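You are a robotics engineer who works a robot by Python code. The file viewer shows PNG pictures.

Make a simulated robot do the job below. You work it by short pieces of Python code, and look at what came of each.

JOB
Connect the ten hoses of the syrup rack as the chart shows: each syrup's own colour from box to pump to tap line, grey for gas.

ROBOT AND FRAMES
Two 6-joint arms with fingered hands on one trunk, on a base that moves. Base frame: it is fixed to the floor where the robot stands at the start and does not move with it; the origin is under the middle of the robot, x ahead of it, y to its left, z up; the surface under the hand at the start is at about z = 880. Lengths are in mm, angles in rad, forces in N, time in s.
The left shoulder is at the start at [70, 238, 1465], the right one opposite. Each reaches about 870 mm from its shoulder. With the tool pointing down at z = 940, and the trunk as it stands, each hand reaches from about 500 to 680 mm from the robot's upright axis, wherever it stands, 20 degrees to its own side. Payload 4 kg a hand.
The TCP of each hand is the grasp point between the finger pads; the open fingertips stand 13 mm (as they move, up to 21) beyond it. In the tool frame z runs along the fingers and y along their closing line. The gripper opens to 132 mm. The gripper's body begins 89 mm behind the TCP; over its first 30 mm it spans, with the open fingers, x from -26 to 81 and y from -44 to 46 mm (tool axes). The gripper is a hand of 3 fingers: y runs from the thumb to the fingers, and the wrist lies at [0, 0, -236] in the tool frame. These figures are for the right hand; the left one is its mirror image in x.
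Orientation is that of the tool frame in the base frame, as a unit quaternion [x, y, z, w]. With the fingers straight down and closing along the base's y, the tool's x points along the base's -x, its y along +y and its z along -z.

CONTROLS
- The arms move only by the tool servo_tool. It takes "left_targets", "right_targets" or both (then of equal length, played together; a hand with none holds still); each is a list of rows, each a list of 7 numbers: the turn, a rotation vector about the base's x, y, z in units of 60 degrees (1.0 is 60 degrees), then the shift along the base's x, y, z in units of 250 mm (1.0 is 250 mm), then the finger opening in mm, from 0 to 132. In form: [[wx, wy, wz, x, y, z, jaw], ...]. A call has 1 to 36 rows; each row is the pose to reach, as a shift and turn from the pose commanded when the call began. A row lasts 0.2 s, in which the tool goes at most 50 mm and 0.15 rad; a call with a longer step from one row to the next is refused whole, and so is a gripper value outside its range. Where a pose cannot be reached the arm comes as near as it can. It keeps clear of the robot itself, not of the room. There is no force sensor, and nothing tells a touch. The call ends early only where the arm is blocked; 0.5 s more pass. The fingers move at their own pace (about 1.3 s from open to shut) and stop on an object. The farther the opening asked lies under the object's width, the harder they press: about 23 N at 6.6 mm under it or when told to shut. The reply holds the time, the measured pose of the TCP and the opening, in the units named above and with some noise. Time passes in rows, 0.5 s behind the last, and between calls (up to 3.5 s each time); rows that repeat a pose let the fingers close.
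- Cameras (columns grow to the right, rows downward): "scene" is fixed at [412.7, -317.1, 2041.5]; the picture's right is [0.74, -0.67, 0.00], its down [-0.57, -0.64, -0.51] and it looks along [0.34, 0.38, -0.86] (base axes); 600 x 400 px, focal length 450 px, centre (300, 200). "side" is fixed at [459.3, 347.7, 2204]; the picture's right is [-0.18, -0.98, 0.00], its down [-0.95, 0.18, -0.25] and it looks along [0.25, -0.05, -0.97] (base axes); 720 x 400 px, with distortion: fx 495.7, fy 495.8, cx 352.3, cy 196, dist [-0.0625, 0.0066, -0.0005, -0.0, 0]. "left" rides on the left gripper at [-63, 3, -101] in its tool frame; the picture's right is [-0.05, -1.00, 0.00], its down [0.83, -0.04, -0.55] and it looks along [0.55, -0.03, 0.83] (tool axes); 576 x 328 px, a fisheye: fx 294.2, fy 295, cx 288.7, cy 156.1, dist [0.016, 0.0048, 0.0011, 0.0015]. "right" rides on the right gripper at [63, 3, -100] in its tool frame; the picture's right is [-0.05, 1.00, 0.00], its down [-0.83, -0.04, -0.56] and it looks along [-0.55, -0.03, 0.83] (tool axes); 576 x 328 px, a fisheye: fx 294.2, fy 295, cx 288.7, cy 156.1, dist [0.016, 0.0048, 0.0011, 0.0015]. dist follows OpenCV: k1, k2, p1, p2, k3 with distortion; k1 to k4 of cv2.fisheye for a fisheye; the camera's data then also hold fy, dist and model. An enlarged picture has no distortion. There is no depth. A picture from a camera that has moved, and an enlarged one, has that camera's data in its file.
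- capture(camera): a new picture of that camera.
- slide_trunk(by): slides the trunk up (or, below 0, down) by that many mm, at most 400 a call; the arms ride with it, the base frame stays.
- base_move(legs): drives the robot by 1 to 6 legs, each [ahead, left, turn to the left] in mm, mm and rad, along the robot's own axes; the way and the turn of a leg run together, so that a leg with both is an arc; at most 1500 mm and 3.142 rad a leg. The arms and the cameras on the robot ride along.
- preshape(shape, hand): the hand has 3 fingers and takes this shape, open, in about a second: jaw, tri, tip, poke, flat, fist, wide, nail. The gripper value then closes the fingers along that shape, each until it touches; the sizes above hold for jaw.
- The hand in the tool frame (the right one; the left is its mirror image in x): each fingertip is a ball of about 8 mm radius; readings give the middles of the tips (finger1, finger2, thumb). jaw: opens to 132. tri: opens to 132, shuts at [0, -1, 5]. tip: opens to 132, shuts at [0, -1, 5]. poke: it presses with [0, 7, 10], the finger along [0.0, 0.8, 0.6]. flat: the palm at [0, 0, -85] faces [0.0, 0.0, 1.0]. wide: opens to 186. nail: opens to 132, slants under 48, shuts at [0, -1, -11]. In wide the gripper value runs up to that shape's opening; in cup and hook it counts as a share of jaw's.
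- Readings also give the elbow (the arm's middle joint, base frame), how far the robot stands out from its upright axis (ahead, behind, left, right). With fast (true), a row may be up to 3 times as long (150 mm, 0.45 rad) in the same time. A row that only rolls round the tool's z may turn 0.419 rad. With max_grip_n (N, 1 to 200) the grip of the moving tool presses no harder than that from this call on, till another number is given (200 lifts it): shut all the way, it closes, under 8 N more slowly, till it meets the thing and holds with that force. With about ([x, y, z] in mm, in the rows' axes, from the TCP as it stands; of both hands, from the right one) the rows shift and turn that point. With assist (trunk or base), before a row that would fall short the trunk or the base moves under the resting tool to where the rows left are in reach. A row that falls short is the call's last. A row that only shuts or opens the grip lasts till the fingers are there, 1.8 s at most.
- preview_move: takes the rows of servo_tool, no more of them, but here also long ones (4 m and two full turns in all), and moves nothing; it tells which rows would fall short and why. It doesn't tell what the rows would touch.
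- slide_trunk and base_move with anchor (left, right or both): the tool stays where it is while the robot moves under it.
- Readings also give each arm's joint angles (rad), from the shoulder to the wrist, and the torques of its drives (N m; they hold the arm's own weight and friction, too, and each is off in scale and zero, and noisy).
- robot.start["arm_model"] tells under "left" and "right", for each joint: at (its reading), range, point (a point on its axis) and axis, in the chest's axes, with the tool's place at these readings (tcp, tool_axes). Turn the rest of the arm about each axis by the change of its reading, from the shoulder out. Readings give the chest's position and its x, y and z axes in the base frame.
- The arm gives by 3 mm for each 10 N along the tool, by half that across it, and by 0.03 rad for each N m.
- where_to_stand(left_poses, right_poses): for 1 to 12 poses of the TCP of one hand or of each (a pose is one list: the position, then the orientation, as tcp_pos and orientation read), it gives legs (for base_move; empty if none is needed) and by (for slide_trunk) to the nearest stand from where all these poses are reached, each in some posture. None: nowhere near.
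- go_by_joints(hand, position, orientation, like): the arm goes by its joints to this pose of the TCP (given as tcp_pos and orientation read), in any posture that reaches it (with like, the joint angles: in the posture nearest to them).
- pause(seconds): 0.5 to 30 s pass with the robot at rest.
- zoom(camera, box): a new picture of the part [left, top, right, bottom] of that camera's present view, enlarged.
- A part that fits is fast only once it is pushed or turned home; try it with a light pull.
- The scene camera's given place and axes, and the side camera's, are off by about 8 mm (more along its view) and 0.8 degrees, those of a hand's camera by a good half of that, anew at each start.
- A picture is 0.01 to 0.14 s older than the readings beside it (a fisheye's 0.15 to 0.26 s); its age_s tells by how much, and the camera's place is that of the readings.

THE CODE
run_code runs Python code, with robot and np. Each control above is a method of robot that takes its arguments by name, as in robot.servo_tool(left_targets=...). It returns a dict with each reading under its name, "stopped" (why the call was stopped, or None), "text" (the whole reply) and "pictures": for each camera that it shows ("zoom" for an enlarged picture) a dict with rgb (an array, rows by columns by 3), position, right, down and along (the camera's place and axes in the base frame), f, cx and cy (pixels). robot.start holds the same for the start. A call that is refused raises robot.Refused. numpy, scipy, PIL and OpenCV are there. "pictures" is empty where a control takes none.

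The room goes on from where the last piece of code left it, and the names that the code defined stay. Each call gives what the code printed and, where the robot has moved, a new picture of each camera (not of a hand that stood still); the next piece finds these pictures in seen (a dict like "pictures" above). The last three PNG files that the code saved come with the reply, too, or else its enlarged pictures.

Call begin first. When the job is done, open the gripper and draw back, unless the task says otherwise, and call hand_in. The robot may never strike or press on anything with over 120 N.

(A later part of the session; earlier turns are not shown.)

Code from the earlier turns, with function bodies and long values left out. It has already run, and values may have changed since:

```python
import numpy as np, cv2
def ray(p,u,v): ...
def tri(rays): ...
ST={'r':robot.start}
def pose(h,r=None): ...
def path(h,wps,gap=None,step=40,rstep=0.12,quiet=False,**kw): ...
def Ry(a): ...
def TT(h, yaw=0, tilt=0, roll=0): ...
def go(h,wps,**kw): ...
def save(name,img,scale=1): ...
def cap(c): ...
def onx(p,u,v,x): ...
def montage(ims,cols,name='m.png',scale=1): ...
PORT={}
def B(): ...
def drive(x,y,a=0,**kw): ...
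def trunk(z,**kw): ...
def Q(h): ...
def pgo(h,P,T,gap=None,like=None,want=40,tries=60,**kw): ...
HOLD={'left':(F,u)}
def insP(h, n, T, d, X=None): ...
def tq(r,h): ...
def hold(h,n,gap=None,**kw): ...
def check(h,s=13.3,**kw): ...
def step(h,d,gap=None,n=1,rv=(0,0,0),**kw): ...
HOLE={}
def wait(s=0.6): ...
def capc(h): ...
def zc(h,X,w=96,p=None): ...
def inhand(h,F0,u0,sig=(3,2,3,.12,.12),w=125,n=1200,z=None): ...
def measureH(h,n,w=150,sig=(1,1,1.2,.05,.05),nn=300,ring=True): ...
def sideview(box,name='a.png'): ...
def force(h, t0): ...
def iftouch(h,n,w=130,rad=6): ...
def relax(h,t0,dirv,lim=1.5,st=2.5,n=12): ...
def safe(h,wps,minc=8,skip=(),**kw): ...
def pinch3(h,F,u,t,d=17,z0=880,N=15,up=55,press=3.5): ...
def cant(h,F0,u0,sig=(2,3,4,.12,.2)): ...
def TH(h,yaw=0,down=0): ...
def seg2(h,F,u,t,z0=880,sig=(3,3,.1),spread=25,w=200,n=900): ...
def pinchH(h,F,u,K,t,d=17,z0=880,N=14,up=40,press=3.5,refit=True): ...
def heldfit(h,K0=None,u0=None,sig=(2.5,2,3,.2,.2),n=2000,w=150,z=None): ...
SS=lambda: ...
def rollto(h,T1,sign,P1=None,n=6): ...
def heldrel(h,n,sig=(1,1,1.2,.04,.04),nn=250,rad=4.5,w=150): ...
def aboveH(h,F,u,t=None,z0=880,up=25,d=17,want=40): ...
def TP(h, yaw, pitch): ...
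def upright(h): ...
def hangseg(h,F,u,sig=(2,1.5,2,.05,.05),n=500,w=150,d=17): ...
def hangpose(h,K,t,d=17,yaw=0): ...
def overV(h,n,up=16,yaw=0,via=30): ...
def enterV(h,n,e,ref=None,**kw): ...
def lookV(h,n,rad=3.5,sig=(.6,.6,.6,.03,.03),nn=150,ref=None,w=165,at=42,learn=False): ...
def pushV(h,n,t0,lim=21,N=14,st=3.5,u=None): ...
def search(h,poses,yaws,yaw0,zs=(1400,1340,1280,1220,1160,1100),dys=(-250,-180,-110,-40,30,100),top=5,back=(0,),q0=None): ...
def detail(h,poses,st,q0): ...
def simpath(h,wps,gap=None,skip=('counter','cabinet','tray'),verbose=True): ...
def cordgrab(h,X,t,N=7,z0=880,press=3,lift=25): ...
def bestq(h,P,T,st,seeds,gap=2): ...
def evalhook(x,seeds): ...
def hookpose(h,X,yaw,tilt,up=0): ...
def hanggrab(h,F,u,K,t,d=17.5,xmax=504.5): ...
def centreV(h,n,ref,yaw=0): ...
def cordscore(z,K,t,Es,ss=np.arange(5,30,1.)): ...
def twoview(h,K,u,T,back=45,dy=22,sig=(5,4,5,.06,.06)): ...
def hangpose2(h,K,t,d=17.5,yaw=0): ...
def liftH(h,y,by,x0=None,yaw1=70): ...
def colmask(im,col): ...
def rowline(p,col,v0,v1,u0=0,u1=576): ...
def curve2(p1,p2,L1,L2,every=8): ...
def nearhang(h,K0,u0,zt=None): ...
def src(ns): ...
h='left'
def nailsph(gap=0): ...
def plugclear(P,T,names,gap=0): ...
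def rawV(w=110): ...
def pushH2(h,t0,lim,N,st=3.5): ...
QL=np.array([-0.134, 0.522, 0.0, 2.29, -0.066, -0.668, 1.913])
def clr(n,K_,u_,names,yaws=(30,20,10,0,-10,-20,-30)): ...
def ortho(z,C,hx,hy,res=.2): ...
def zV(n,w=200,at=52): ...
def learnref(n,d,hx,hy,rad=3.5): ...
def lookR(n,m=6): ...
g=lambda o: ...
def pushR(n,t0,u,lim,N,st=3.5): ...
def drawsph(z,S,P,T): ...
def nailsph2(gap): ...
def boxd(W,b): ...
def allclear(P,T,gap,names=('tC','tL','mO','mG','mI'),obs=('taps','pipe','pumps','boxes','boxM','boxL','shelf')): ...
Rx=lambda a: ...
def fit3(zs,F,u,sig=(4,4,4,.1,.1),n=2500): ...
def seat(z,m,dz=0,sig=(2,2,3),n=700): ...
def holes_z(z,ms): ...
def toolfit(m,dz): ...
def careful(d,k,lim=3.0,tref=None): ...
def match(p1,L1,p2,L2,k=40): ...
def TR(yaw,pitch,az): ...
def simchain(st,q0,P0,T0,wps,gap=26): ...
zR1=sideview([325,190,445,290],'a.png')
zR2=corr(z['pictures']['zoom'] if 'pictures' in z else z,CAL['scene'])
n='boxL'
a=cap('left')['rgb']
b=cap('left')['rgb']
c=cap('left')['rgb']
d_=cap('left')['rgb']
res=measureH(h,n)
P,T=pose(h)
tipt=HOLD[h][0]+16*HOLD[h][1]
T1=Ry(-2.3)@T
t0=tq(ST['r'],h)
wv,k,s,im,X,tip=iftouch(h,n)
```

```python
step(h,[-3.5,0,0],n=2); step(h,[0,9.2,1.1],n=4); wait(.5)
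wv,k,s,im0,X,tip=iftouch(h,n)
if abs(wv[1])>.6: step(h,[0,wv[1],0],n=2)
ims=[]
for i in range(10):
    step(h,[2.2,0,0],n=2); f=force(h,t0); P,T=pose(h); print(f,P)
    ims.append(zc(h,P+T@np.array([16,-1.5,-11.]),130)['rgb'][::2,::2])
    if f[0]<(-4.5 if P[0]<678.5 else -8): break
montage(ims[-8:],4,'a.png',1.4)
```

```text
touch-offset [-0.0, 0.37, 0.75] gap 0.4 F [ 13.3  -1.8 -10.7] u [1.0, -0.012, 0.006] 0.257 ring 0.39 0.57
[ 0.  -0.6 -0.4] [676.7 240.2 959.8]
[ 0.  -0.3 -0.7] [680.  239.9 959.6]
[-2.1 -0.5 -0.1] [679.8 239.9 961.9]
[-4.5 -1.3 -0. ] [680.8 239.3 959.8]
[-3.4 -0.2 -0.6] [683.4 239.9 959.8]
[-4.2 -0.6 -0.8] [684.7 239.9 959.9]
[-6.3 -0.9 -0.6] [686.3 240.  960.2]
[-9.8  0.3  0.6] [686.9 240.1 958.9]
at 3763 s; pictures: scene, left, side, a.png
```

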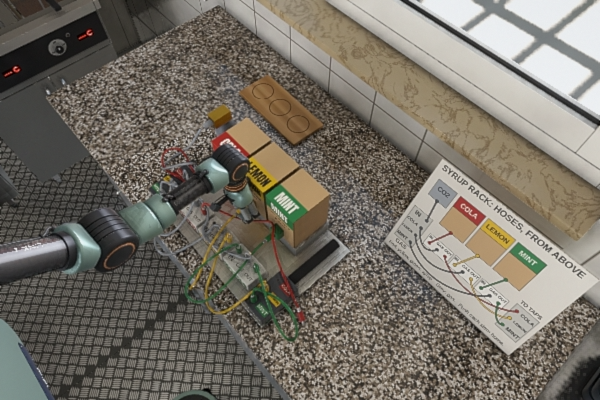

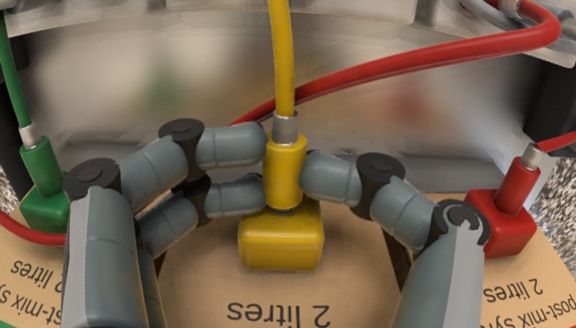

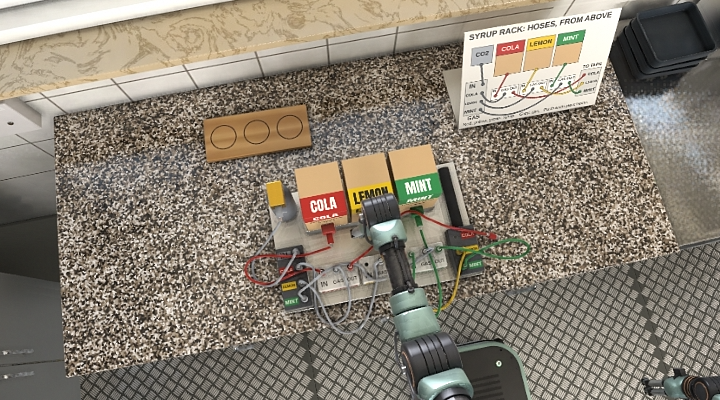

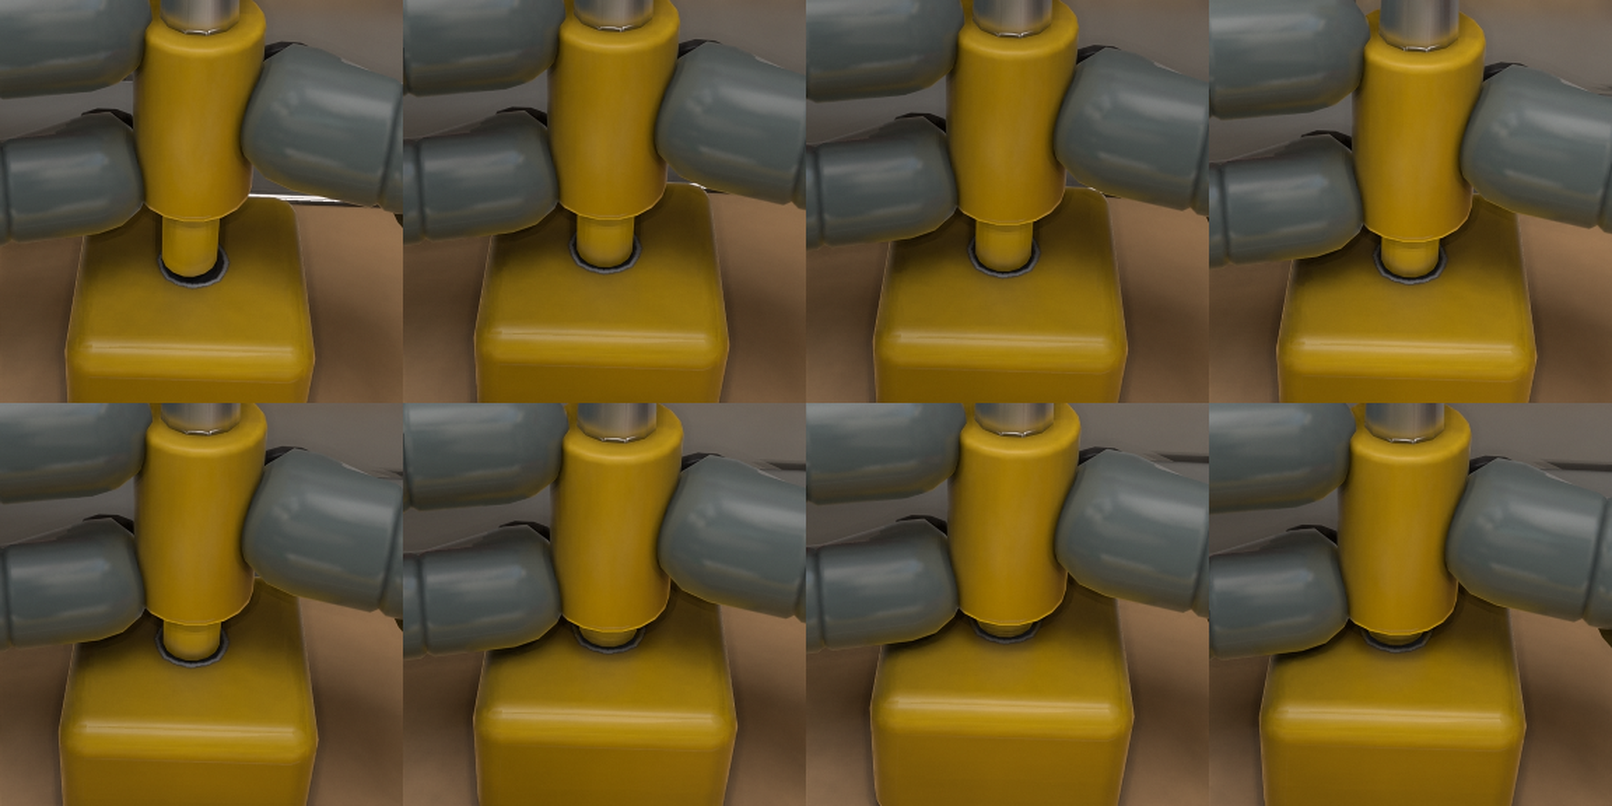

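```python
relax(h,t0,[-1,0,0],lim=2); hold(h,4,gap=22); wait(.5)
step(h,[-9.5,0,-1],n=4,rv=(0,-np.radians(2),0)); wait(.5)
P,T=pose(h); z=zc(h,P+T@np.array([14,0,-12.]),150)
Fh,uh,sc,im,_=inhand(h,[23,-1.5,-12],[1,0,0.03],sig=(1.5,1,1.5,.04,.04),n=600,z=z); print(P,Fh,uh.round(3).tolist(),sc); save('a.png',im)
```

```text
relaxed [-0.8 -0.3 -1.3]
[676.1 238.4 959.7] [ 23.1  -2.6 -10.9] [0.999, -0.007, 0.047] 0.373
at 3769 s; pictures: scene, left, side, a.png
```

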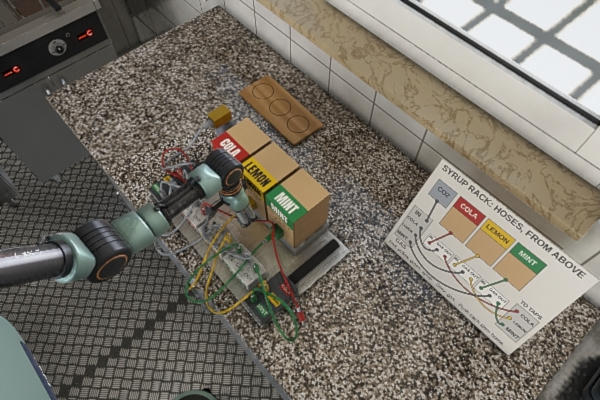

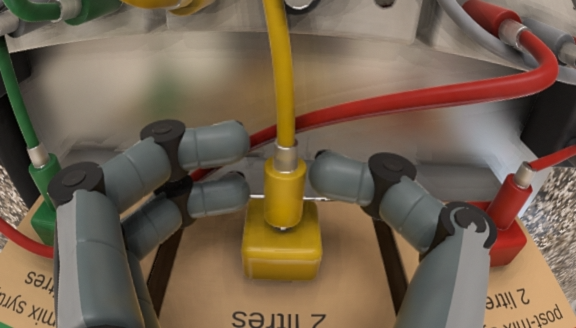

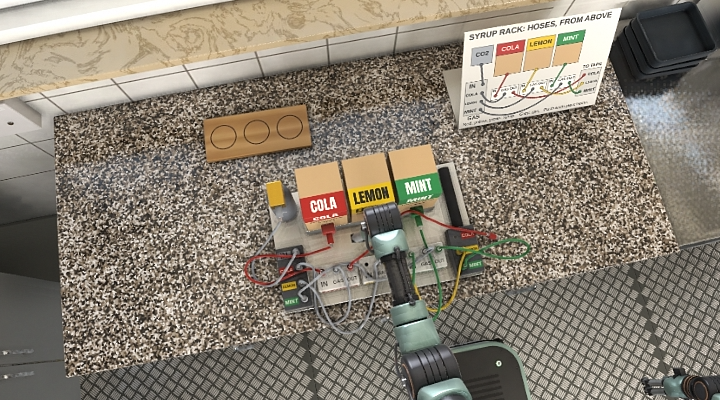

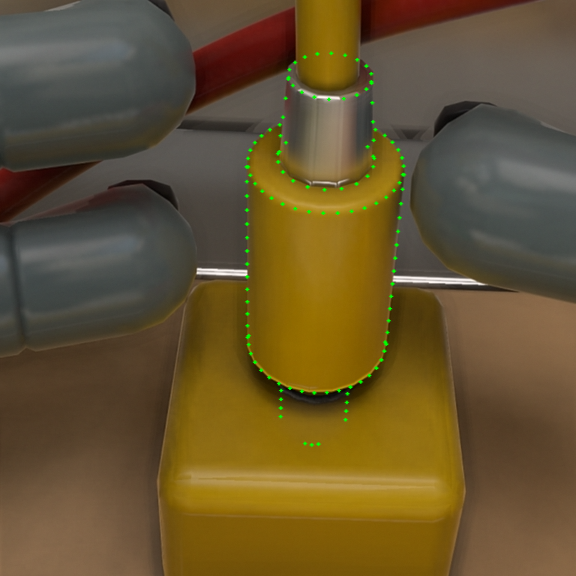

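```python
step(h,[0.5,1,0],n=2); r=hold(h,6,gap=0,max_grip_n=23); print(r[h+'_fingertips']); t0=tq(ST['r'],h)
ims=pushH2(h,t0,22,9); montage(ims[-8:],4,'a.png',1.4)
```

```text
[[-12.0, 9.4, -11.4], [12.1, 12.0, -11.0], [0.2, -15.5, -11.2]]
   0 [-6.9 -0.7  2.9] [678.3 239.9 956.7]
   1 [-9.3 -2.2  2.4] [679.3 241.5 958.3]
   2 [-12.9  -0.8   2.7] [679.8 240.9 957.1]
   3 [-12.5  -0.6   3.7] [684.8 240.8 956.8]
   4 [-15.9   0.2   3.6] [685.  240.8 956.7]
   5 [-21.8  -0.7   3.2] [685.7 241.  958.8]
at 3780 s; pictures: scene, right, left, side, a.png
```

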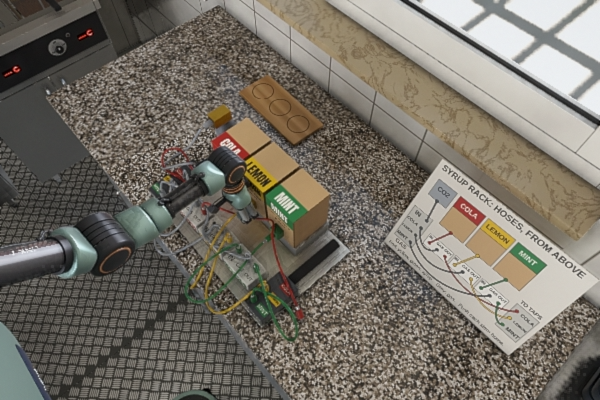

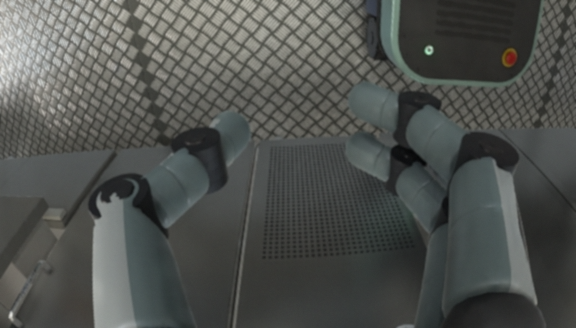

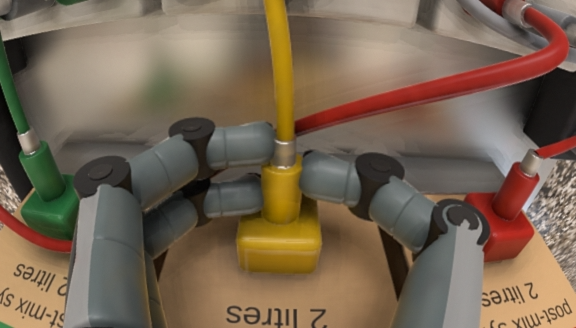

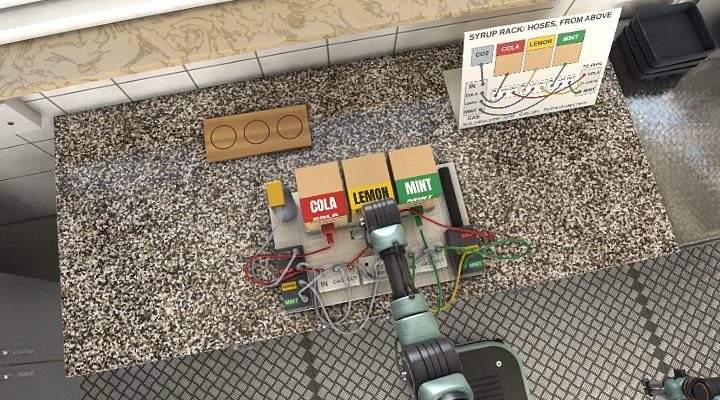

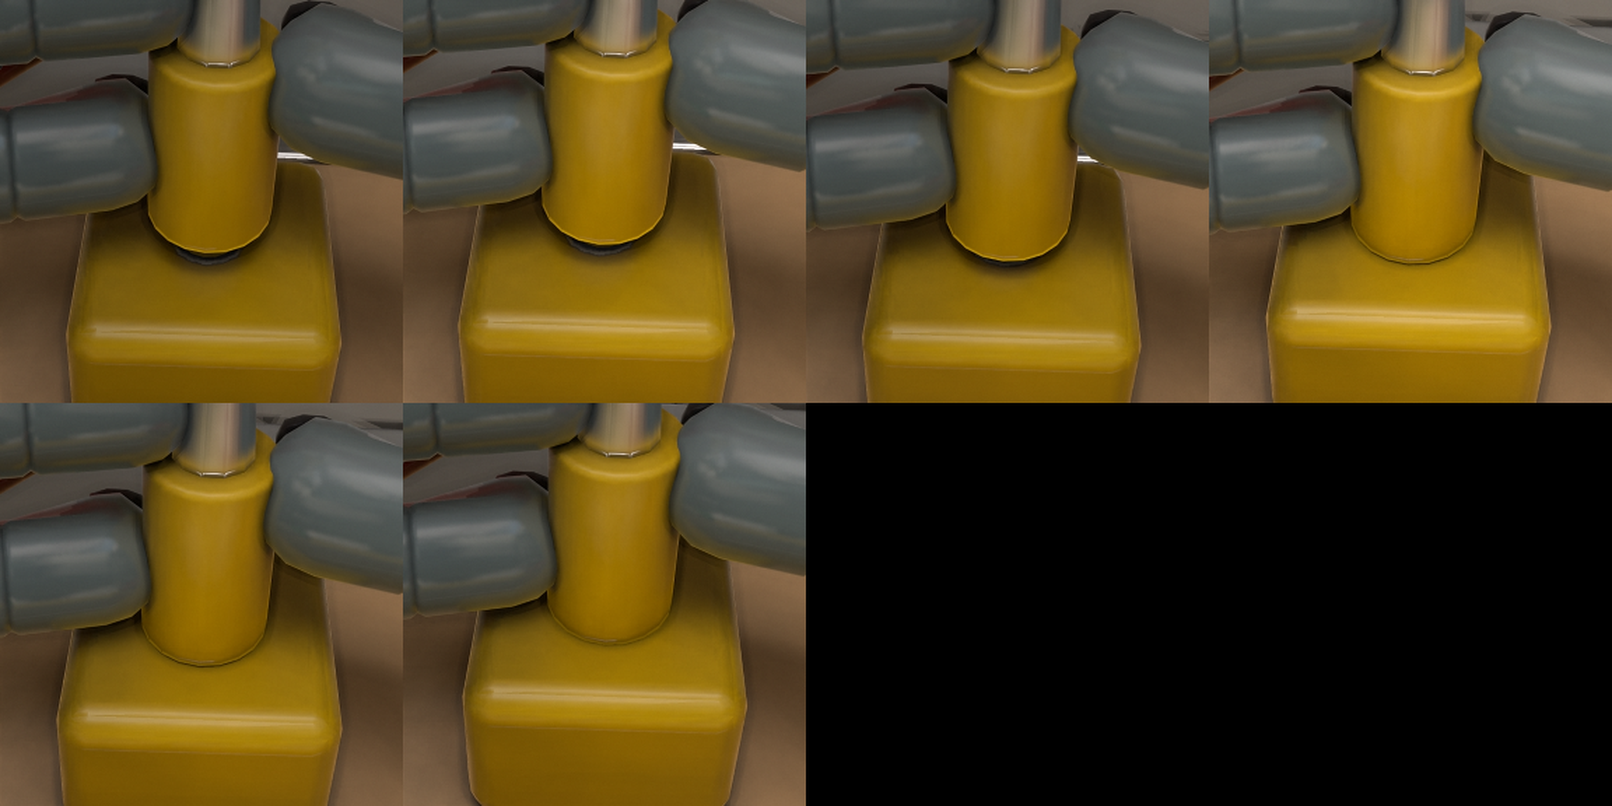

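```python
relax(h,t0,[-1,0,0],lim=4); hold(h,4,gap=28); wait(.5); P,T=pose(h); save('b.png',zc(h,P+T@np.array([14,0,-12.]),170)['rgb'])
step(h,[-1,0,5],n=2)
ims,ok_=careful([-20,0,84],4,lim=4); montage(ims,2,'a.png')
```

```text
relaxed [-3.6  0.9  0.8]
   [-0.1 -0.2  1.9] [679.7 241.  984.7]
   [-0.2  0.7  2.1] [ 673.8  241.1 1005.4]
   [-0.1  0.4  1.1] [ 668.6  241.4 1026.3]
   [0.4 0.1 1.3] [ 666.7  240.9 1048.3]
at 3787 s; pictures: scene, right, left, side, b.png, a.png
```

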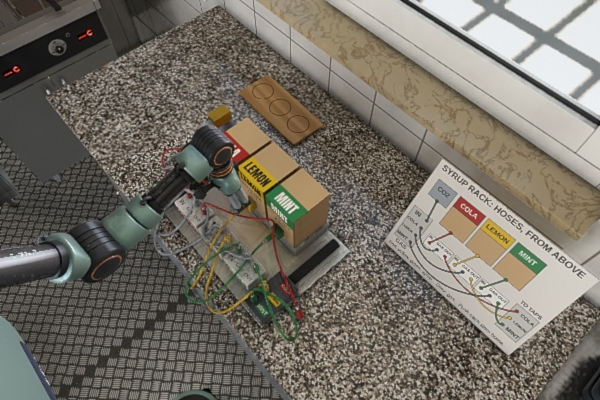

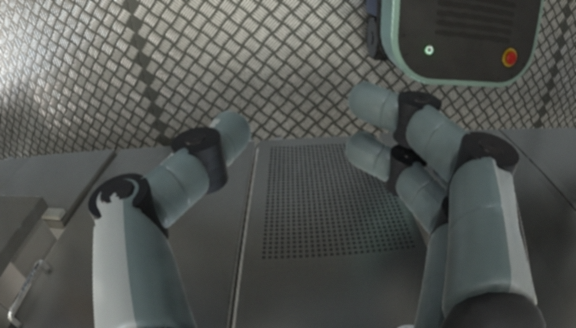

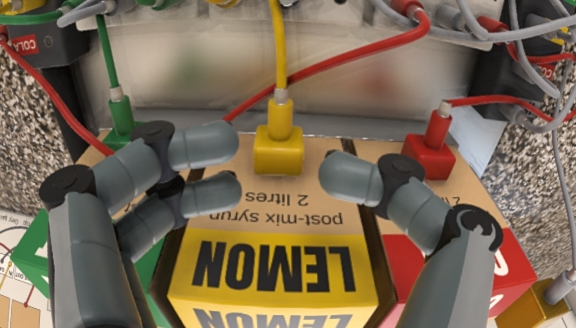

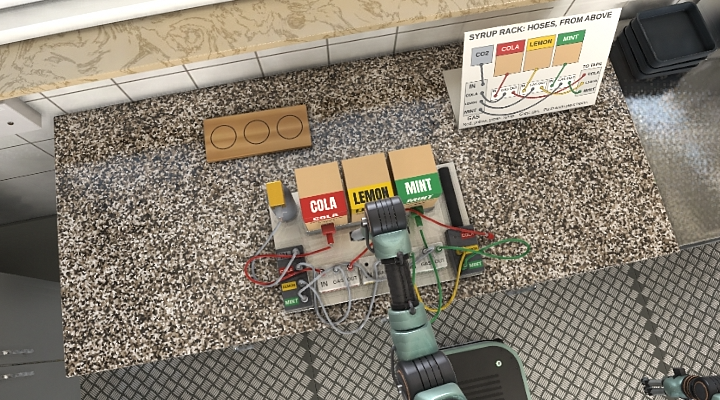

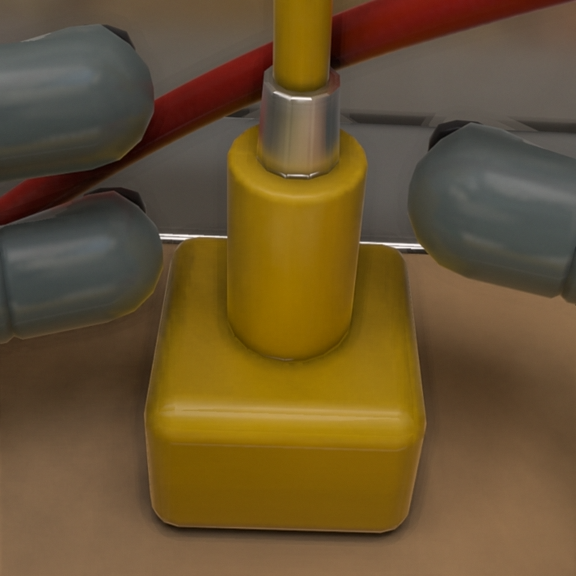

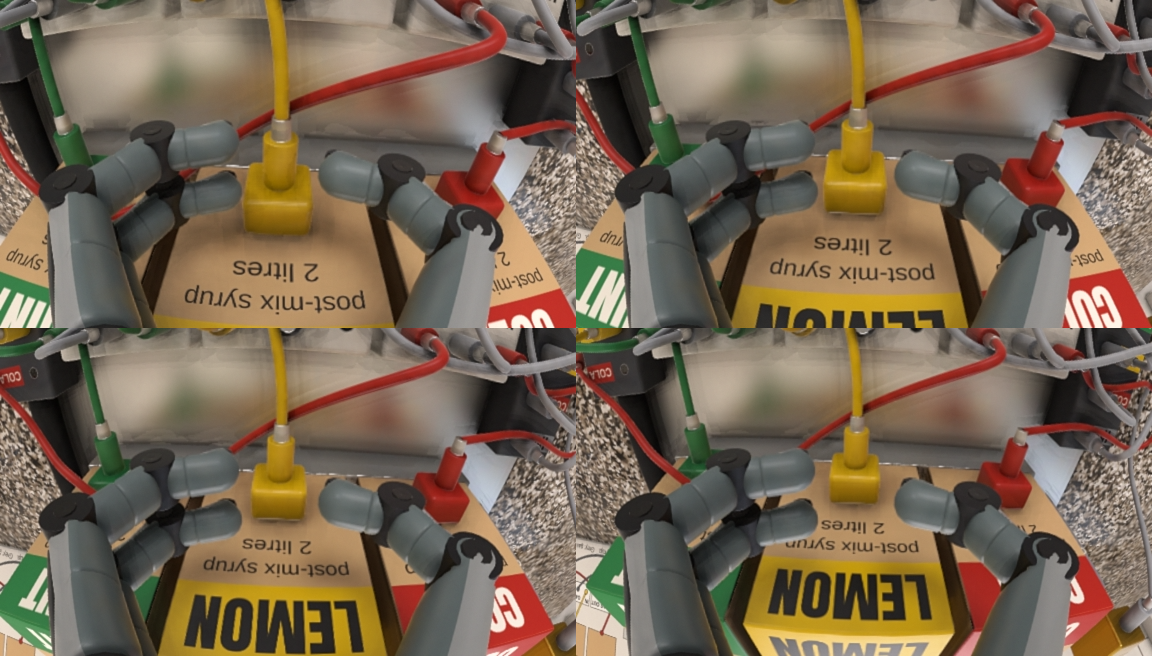

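```python
drive(-80,-62,0); drive(-235,-110,0); wait(.5); print(pose(h)[0])
pgo(h,np.array([340,190,1320.]),TH(h),gap=60,like=QL); trunk(1160); go(h,[([385,200,985],TH(h))],step=20); wait(1)
z=zc(h,[614,215,950],150); save('b.png',z['rgb'],2); z1=sideview([330,190,520,350],'c.png')
go(h,[([365,190,915],TH(h))],step=20,gap=22); trunk(985); wait(1); p1=capc(h); print(pose(h)[0]); save('a.png',p1['rgb'],2)
```

```text
base [-81.8, -63.4, -0.005] None
base [-229.5, -106.8, -0.008] None
[ 350.6  190.2 1047.7]
[365.4 187.9 734.7]
at 3812 s; pictures: scene, right, left, side, b.png, c.png, a.png
```

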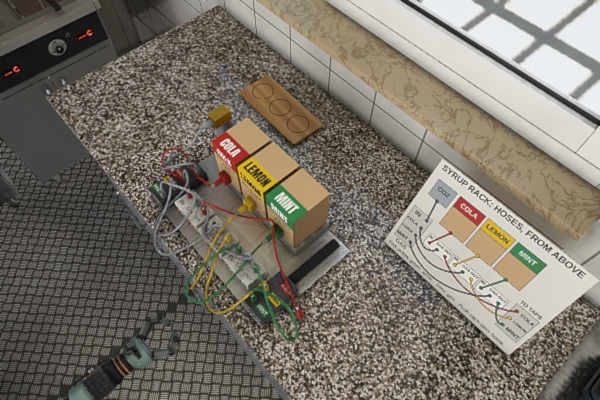

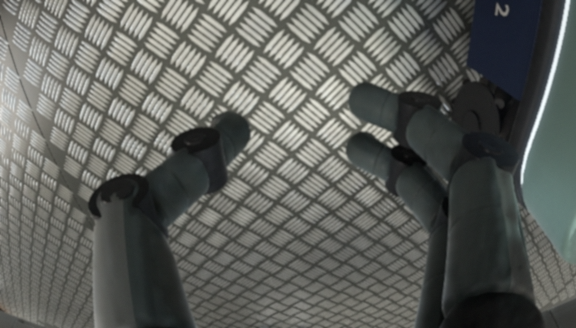

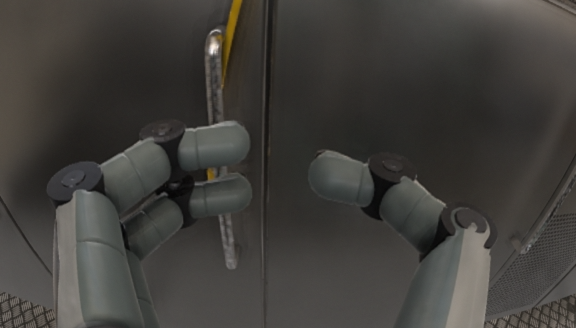

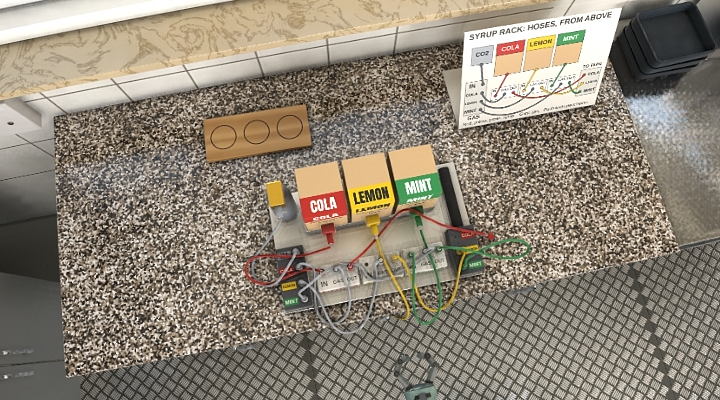

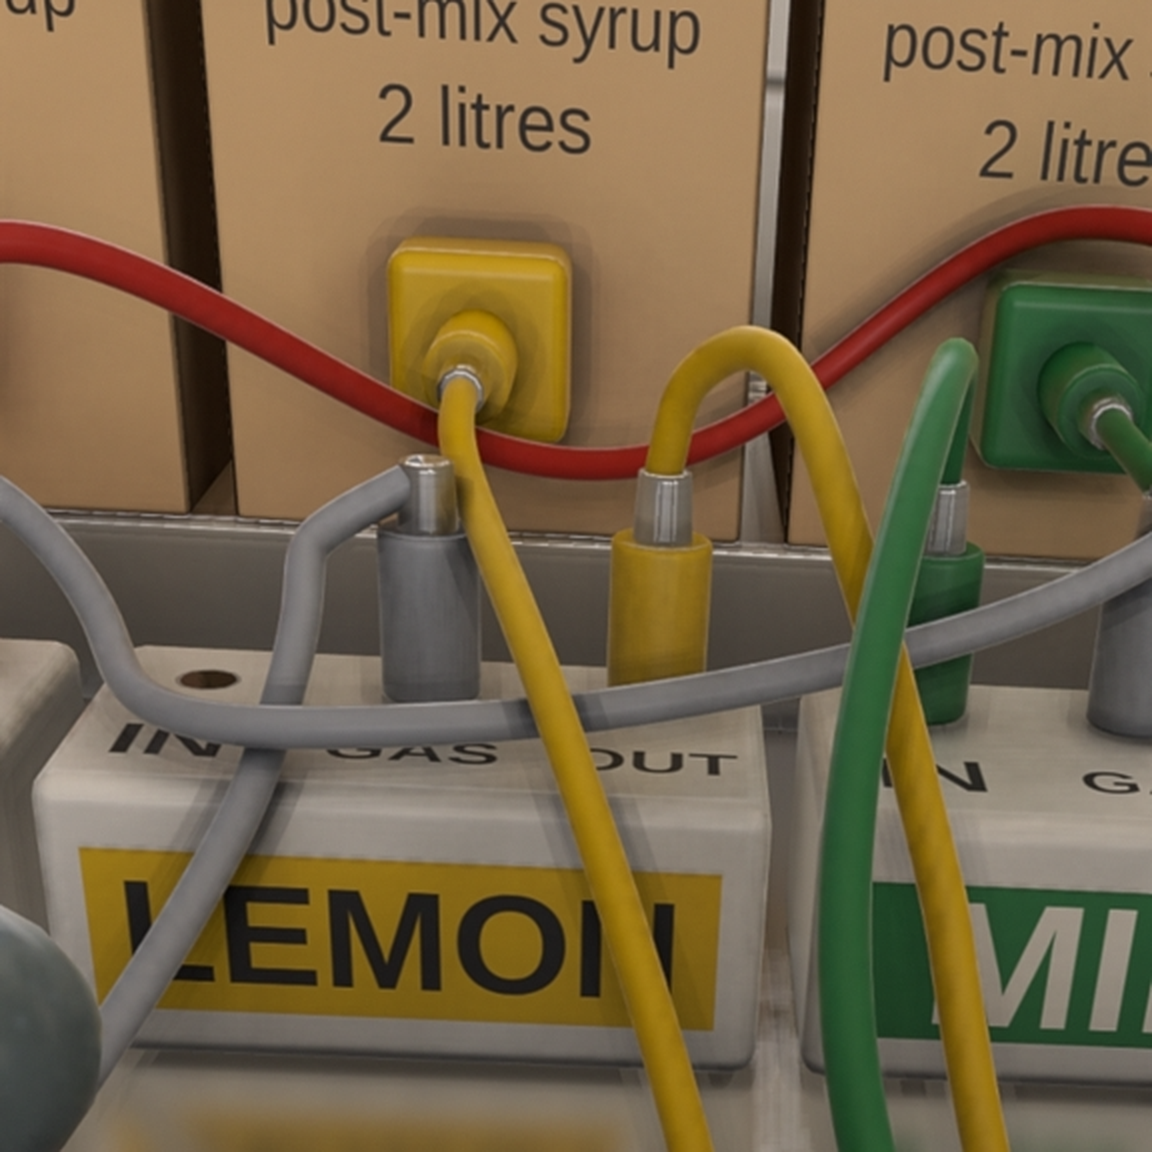

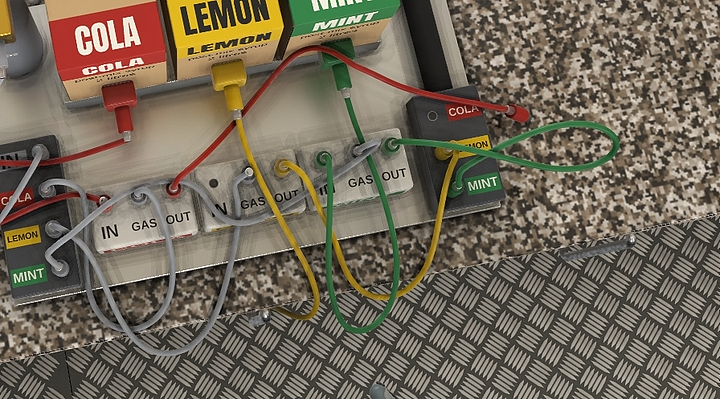

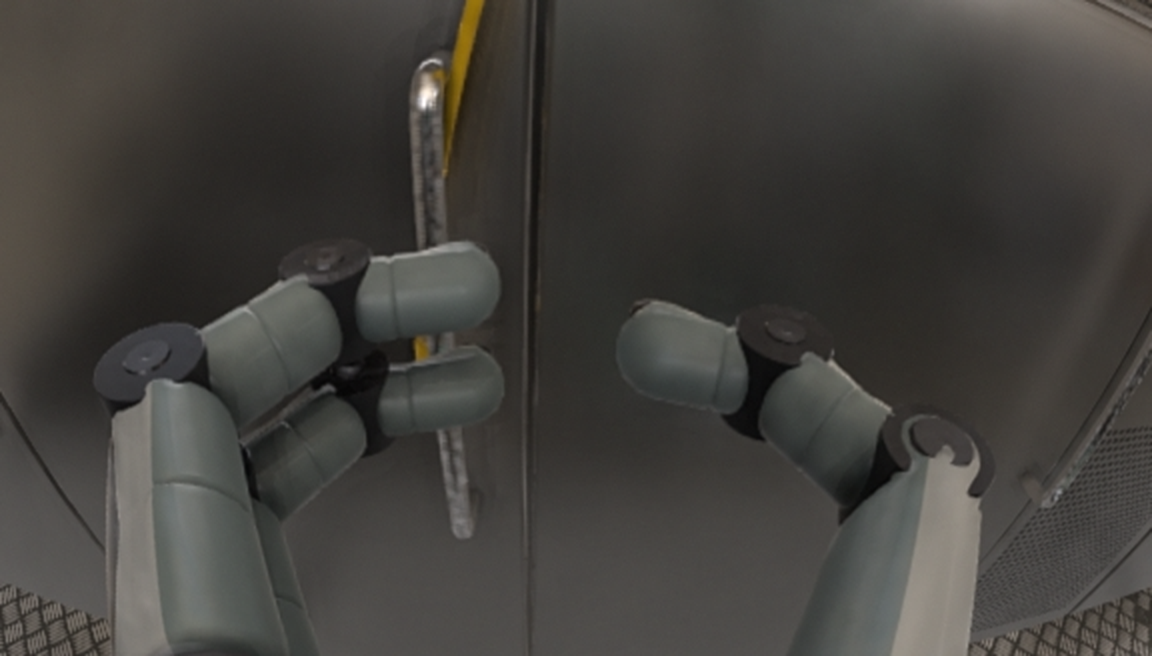

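```python
trunk(1060); go(h,[([385,175,800],TH(h))],step=15,gap=50); wait(1); pA=capc(h)
go(h,[([385,235,800],TH(h))],step=15); wait(1); pB=capc(h)
save('a.png',pA['rgb'],2); save('b.png',pB['rgb'],2); print(pose(h)[0])
```

```text
[383.8 235.3 799.8]
at 3817 s; pictures: scene, right, left, side, a.png, b.png
```

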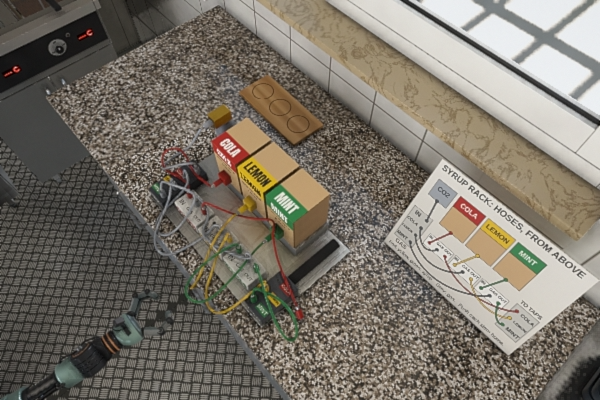

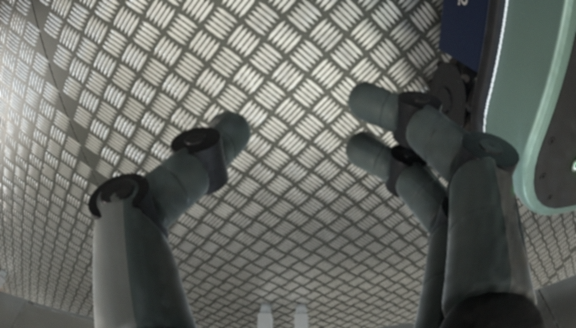

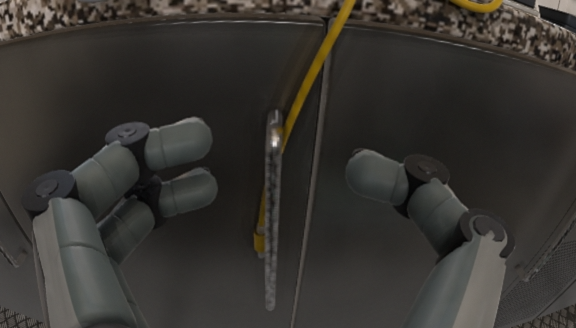

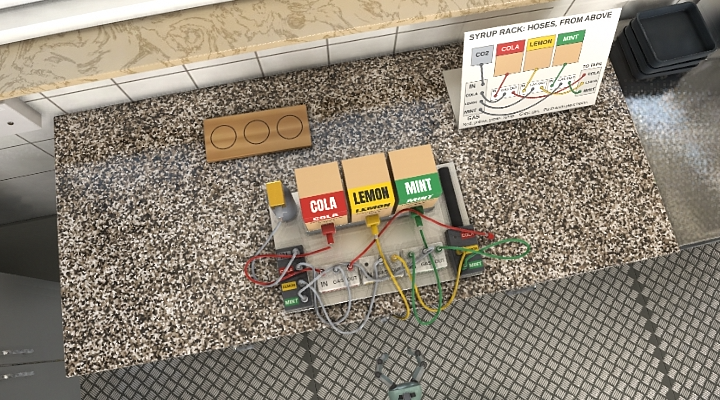

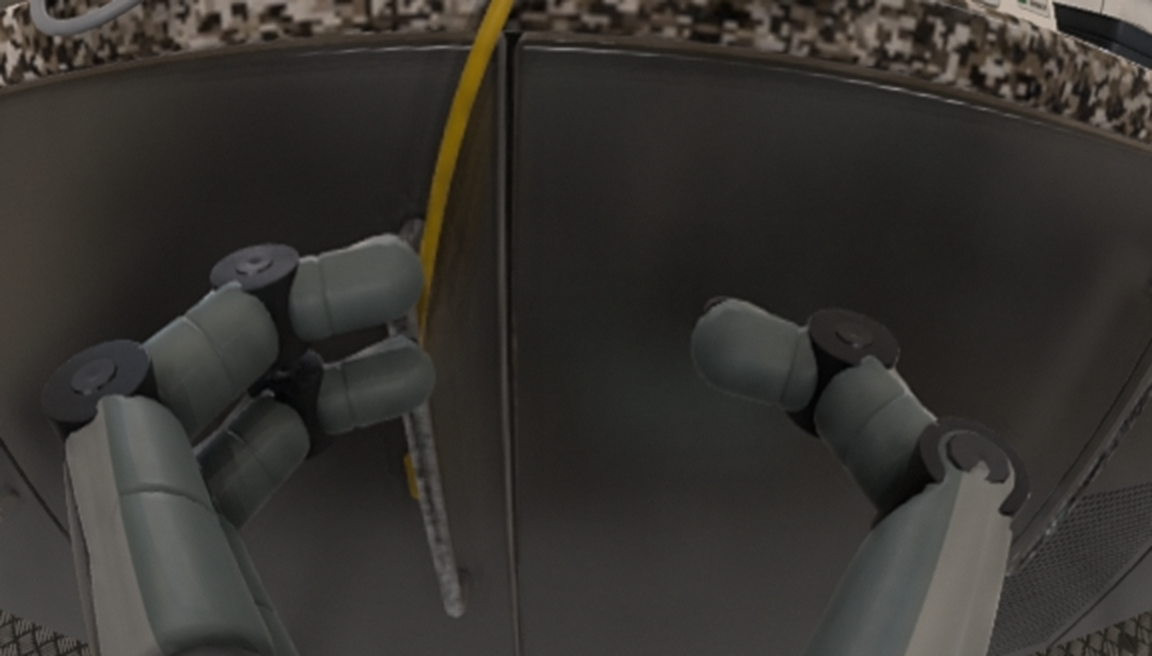

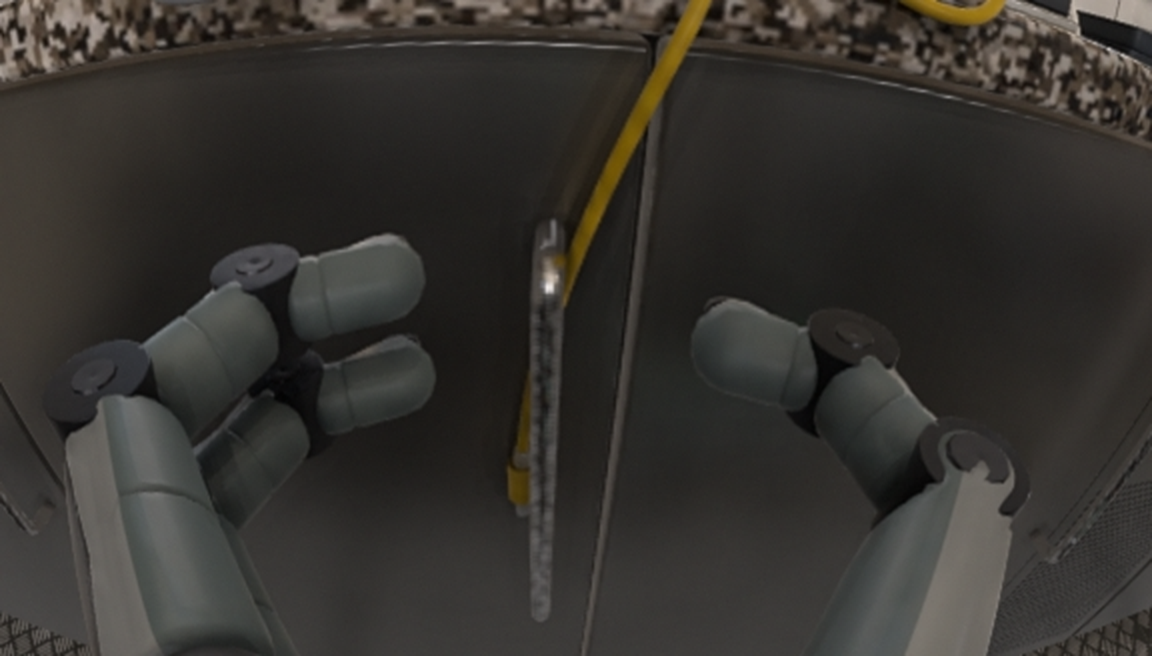

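```python
def match2(p1,L1,p2,L2,k=30):
    L2=np.array(L2,float)/2; s=np.linspace(0,len(L2)-1,k*len(L2)); D=np.c_[np.interp(s,range(len(L2)),L2[:,0]),np.interp(s,range(len(L2)),L2[:,1])]
    out=[]
    for a in np.array(L1)/2:
        r1=ray(p1,*a); b=min([tri([r1,ray(p2,*b)]) for b in D],key=lambda r:r[1][0]); out.append(b[0]); print(b[0],b[1][0])
    return np.array(out)
YC=match2(pA,[(499,10),(482,50),(464,95),(450,140),(440,185),(432,230),(427,270)],pB,[(700,0),(672,58),(645,108),(620,158),(597,205),(578,250),(566,300)])
print('post base',tri([ray(pA,413/2,228/2),ray(pB,551/2,228/2)]),'bar bottom',tri([ray(pA,455/2,612/2),ray(pB,541/2,615/2)]),'plug',tri([ray(pA,412/2,478/2),ray(pB,520/2,483/2)]))
print('post corner',onx(pB,549/2,285/2,462),'underside',onx(pB,600/2,28/2,476),onx(pB,600/2,42/2,503))
```

```text
[468.8 198.6 851.4] 0.08
[467.1 203.5 839. ] 0.04
[467.7 209.3 824.4] 0.03
[470.8 214.9 808.3] 0.07
[477.1 220.5 789.9] 0.0
[483.7 226.2 768.9] 0.05
[486.2 230.2 749.8] 0.13
post base (array([504.1, 239.4, 760.4]), [0.49, 0.49]) bar bottom (array([474. , 240.1, 496.2]), [0.5, 0.5]) plug (array([485.7, 252.1, 623.5]), [0.21, 0.21])
post corner [462.  238.8 758.6] underside [476.  225.9 845.4] [503.  224.2 837.5]
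at 3817 s; pictures: none, as the robot has not moved
```

```python
go(h,[([440,214,806],TH(h))],step=15,gap=30); a=cap('left')['rgb']; t0=tq(ST['r'],h)
go(h,[([480,214,806],TH(h))],step=8); b=cap('left')['rgb']
path(h,[(np.array([500,214,806.]),TH(h))],step=5); print(force(h,t0),pose(h)[0]); c=cap('left')['rgb']
r=hold(h,7,gap=0,max_grip_n=6); print(r[h+'_fingertips']); d_=cap('left')['rgb']; montage([a,b,c,d_],2,'a.png')
```

```text
[-9.9  1.2  0.5] [500.8 213.6 805. ]
[[-11.6, 3.1, -12.2], [12.2, 1.6, -12.2], [0.7, -5.7, -13.6]]
at 3825 s; pictures: scene, left, side, a.png
```

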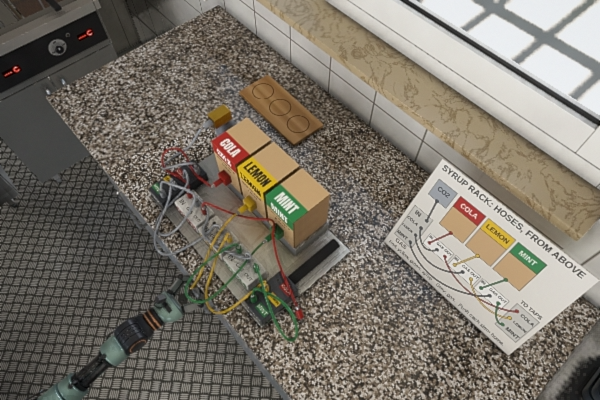

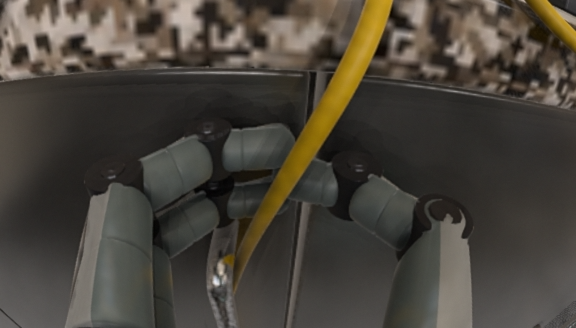

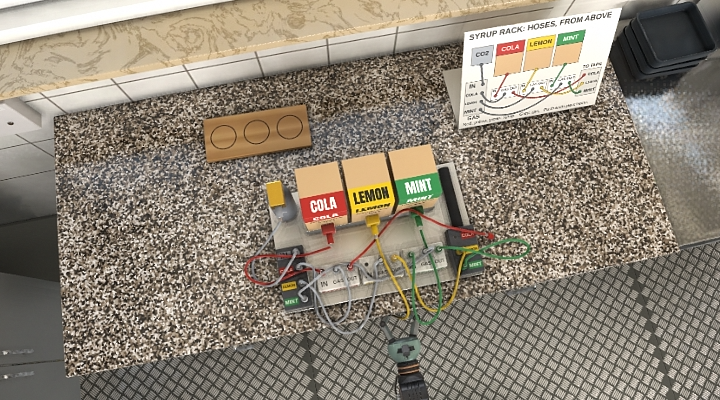

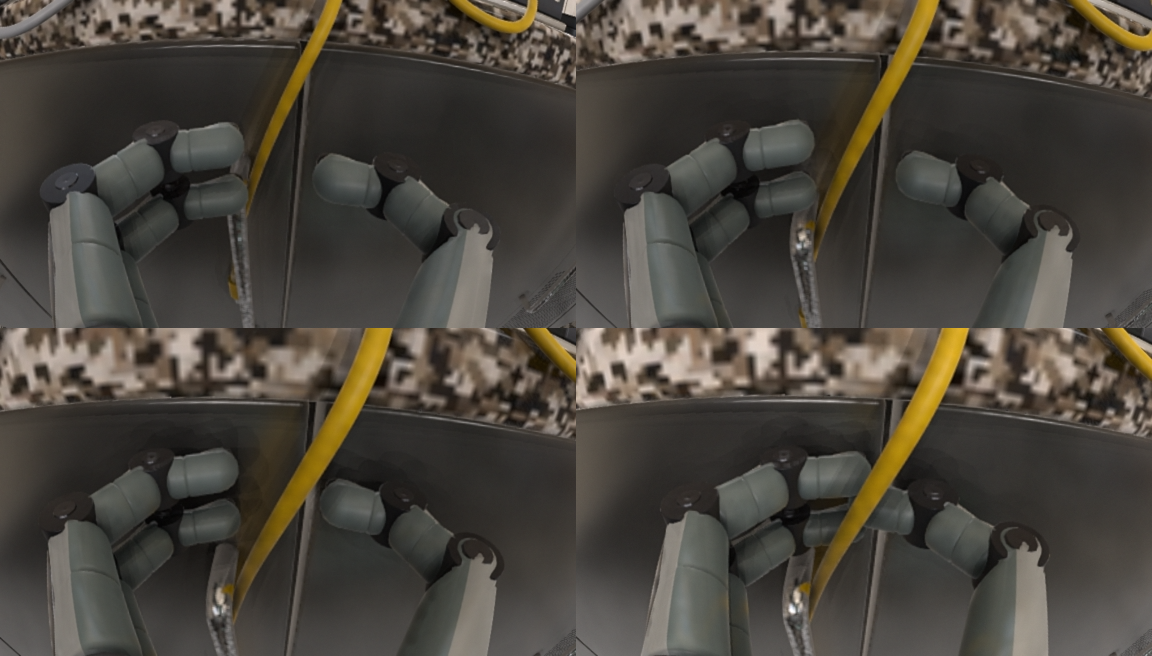

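```python
import inspect
print(pose(h), Q(h), ST['r'].get('left_opening'), B() if callable(B) else B)
p=capc(h); save('a.png',p['rgb'],2)
s=cap('scene'); save('b.png',s['rgb'],2)
s2=cap('side'); save('c.png',s2['rgb'],2)
print([k for k in ST['r'].keys()])
```

```text
(array([500.6, 213.6, 804.9]), array([[ 0., -0.,  1.],
       [-0.,  1.,  0.],
       [-1., -0., -0.]])) [ 0.3  0.2  0.   1.5  0.2 -0.2  1.6] None (array([-229.3, -106.8,    0. ]), array([[ 1.,  0.,  0.],
       [-0.,  1., -0.],
       [-0.,  0.,  1.]]))
['stopped', 'text', 'clock', 'left_tcp_pos', 'left_orientation', 'left_finger_gap', 'left_shape', 'left_fingertips', 'left_joint angles', 'left_joint torques', 'left_elbow', 'right_tcp_pos', 'right_orientation', 'right_finger_gap', 'right_shape', 'right_fingertips', 'right_joint angles', 'right_joint torques', 'right_elbow', "left joints allow a turn about the tool's z of", 'trunk travel left (down, up)', 'robot x, y, heading', 'stands out', 'chest position', 'chest axes', 'pictures']
at 3825 s; pictures: a.png, b.png, c.png
```

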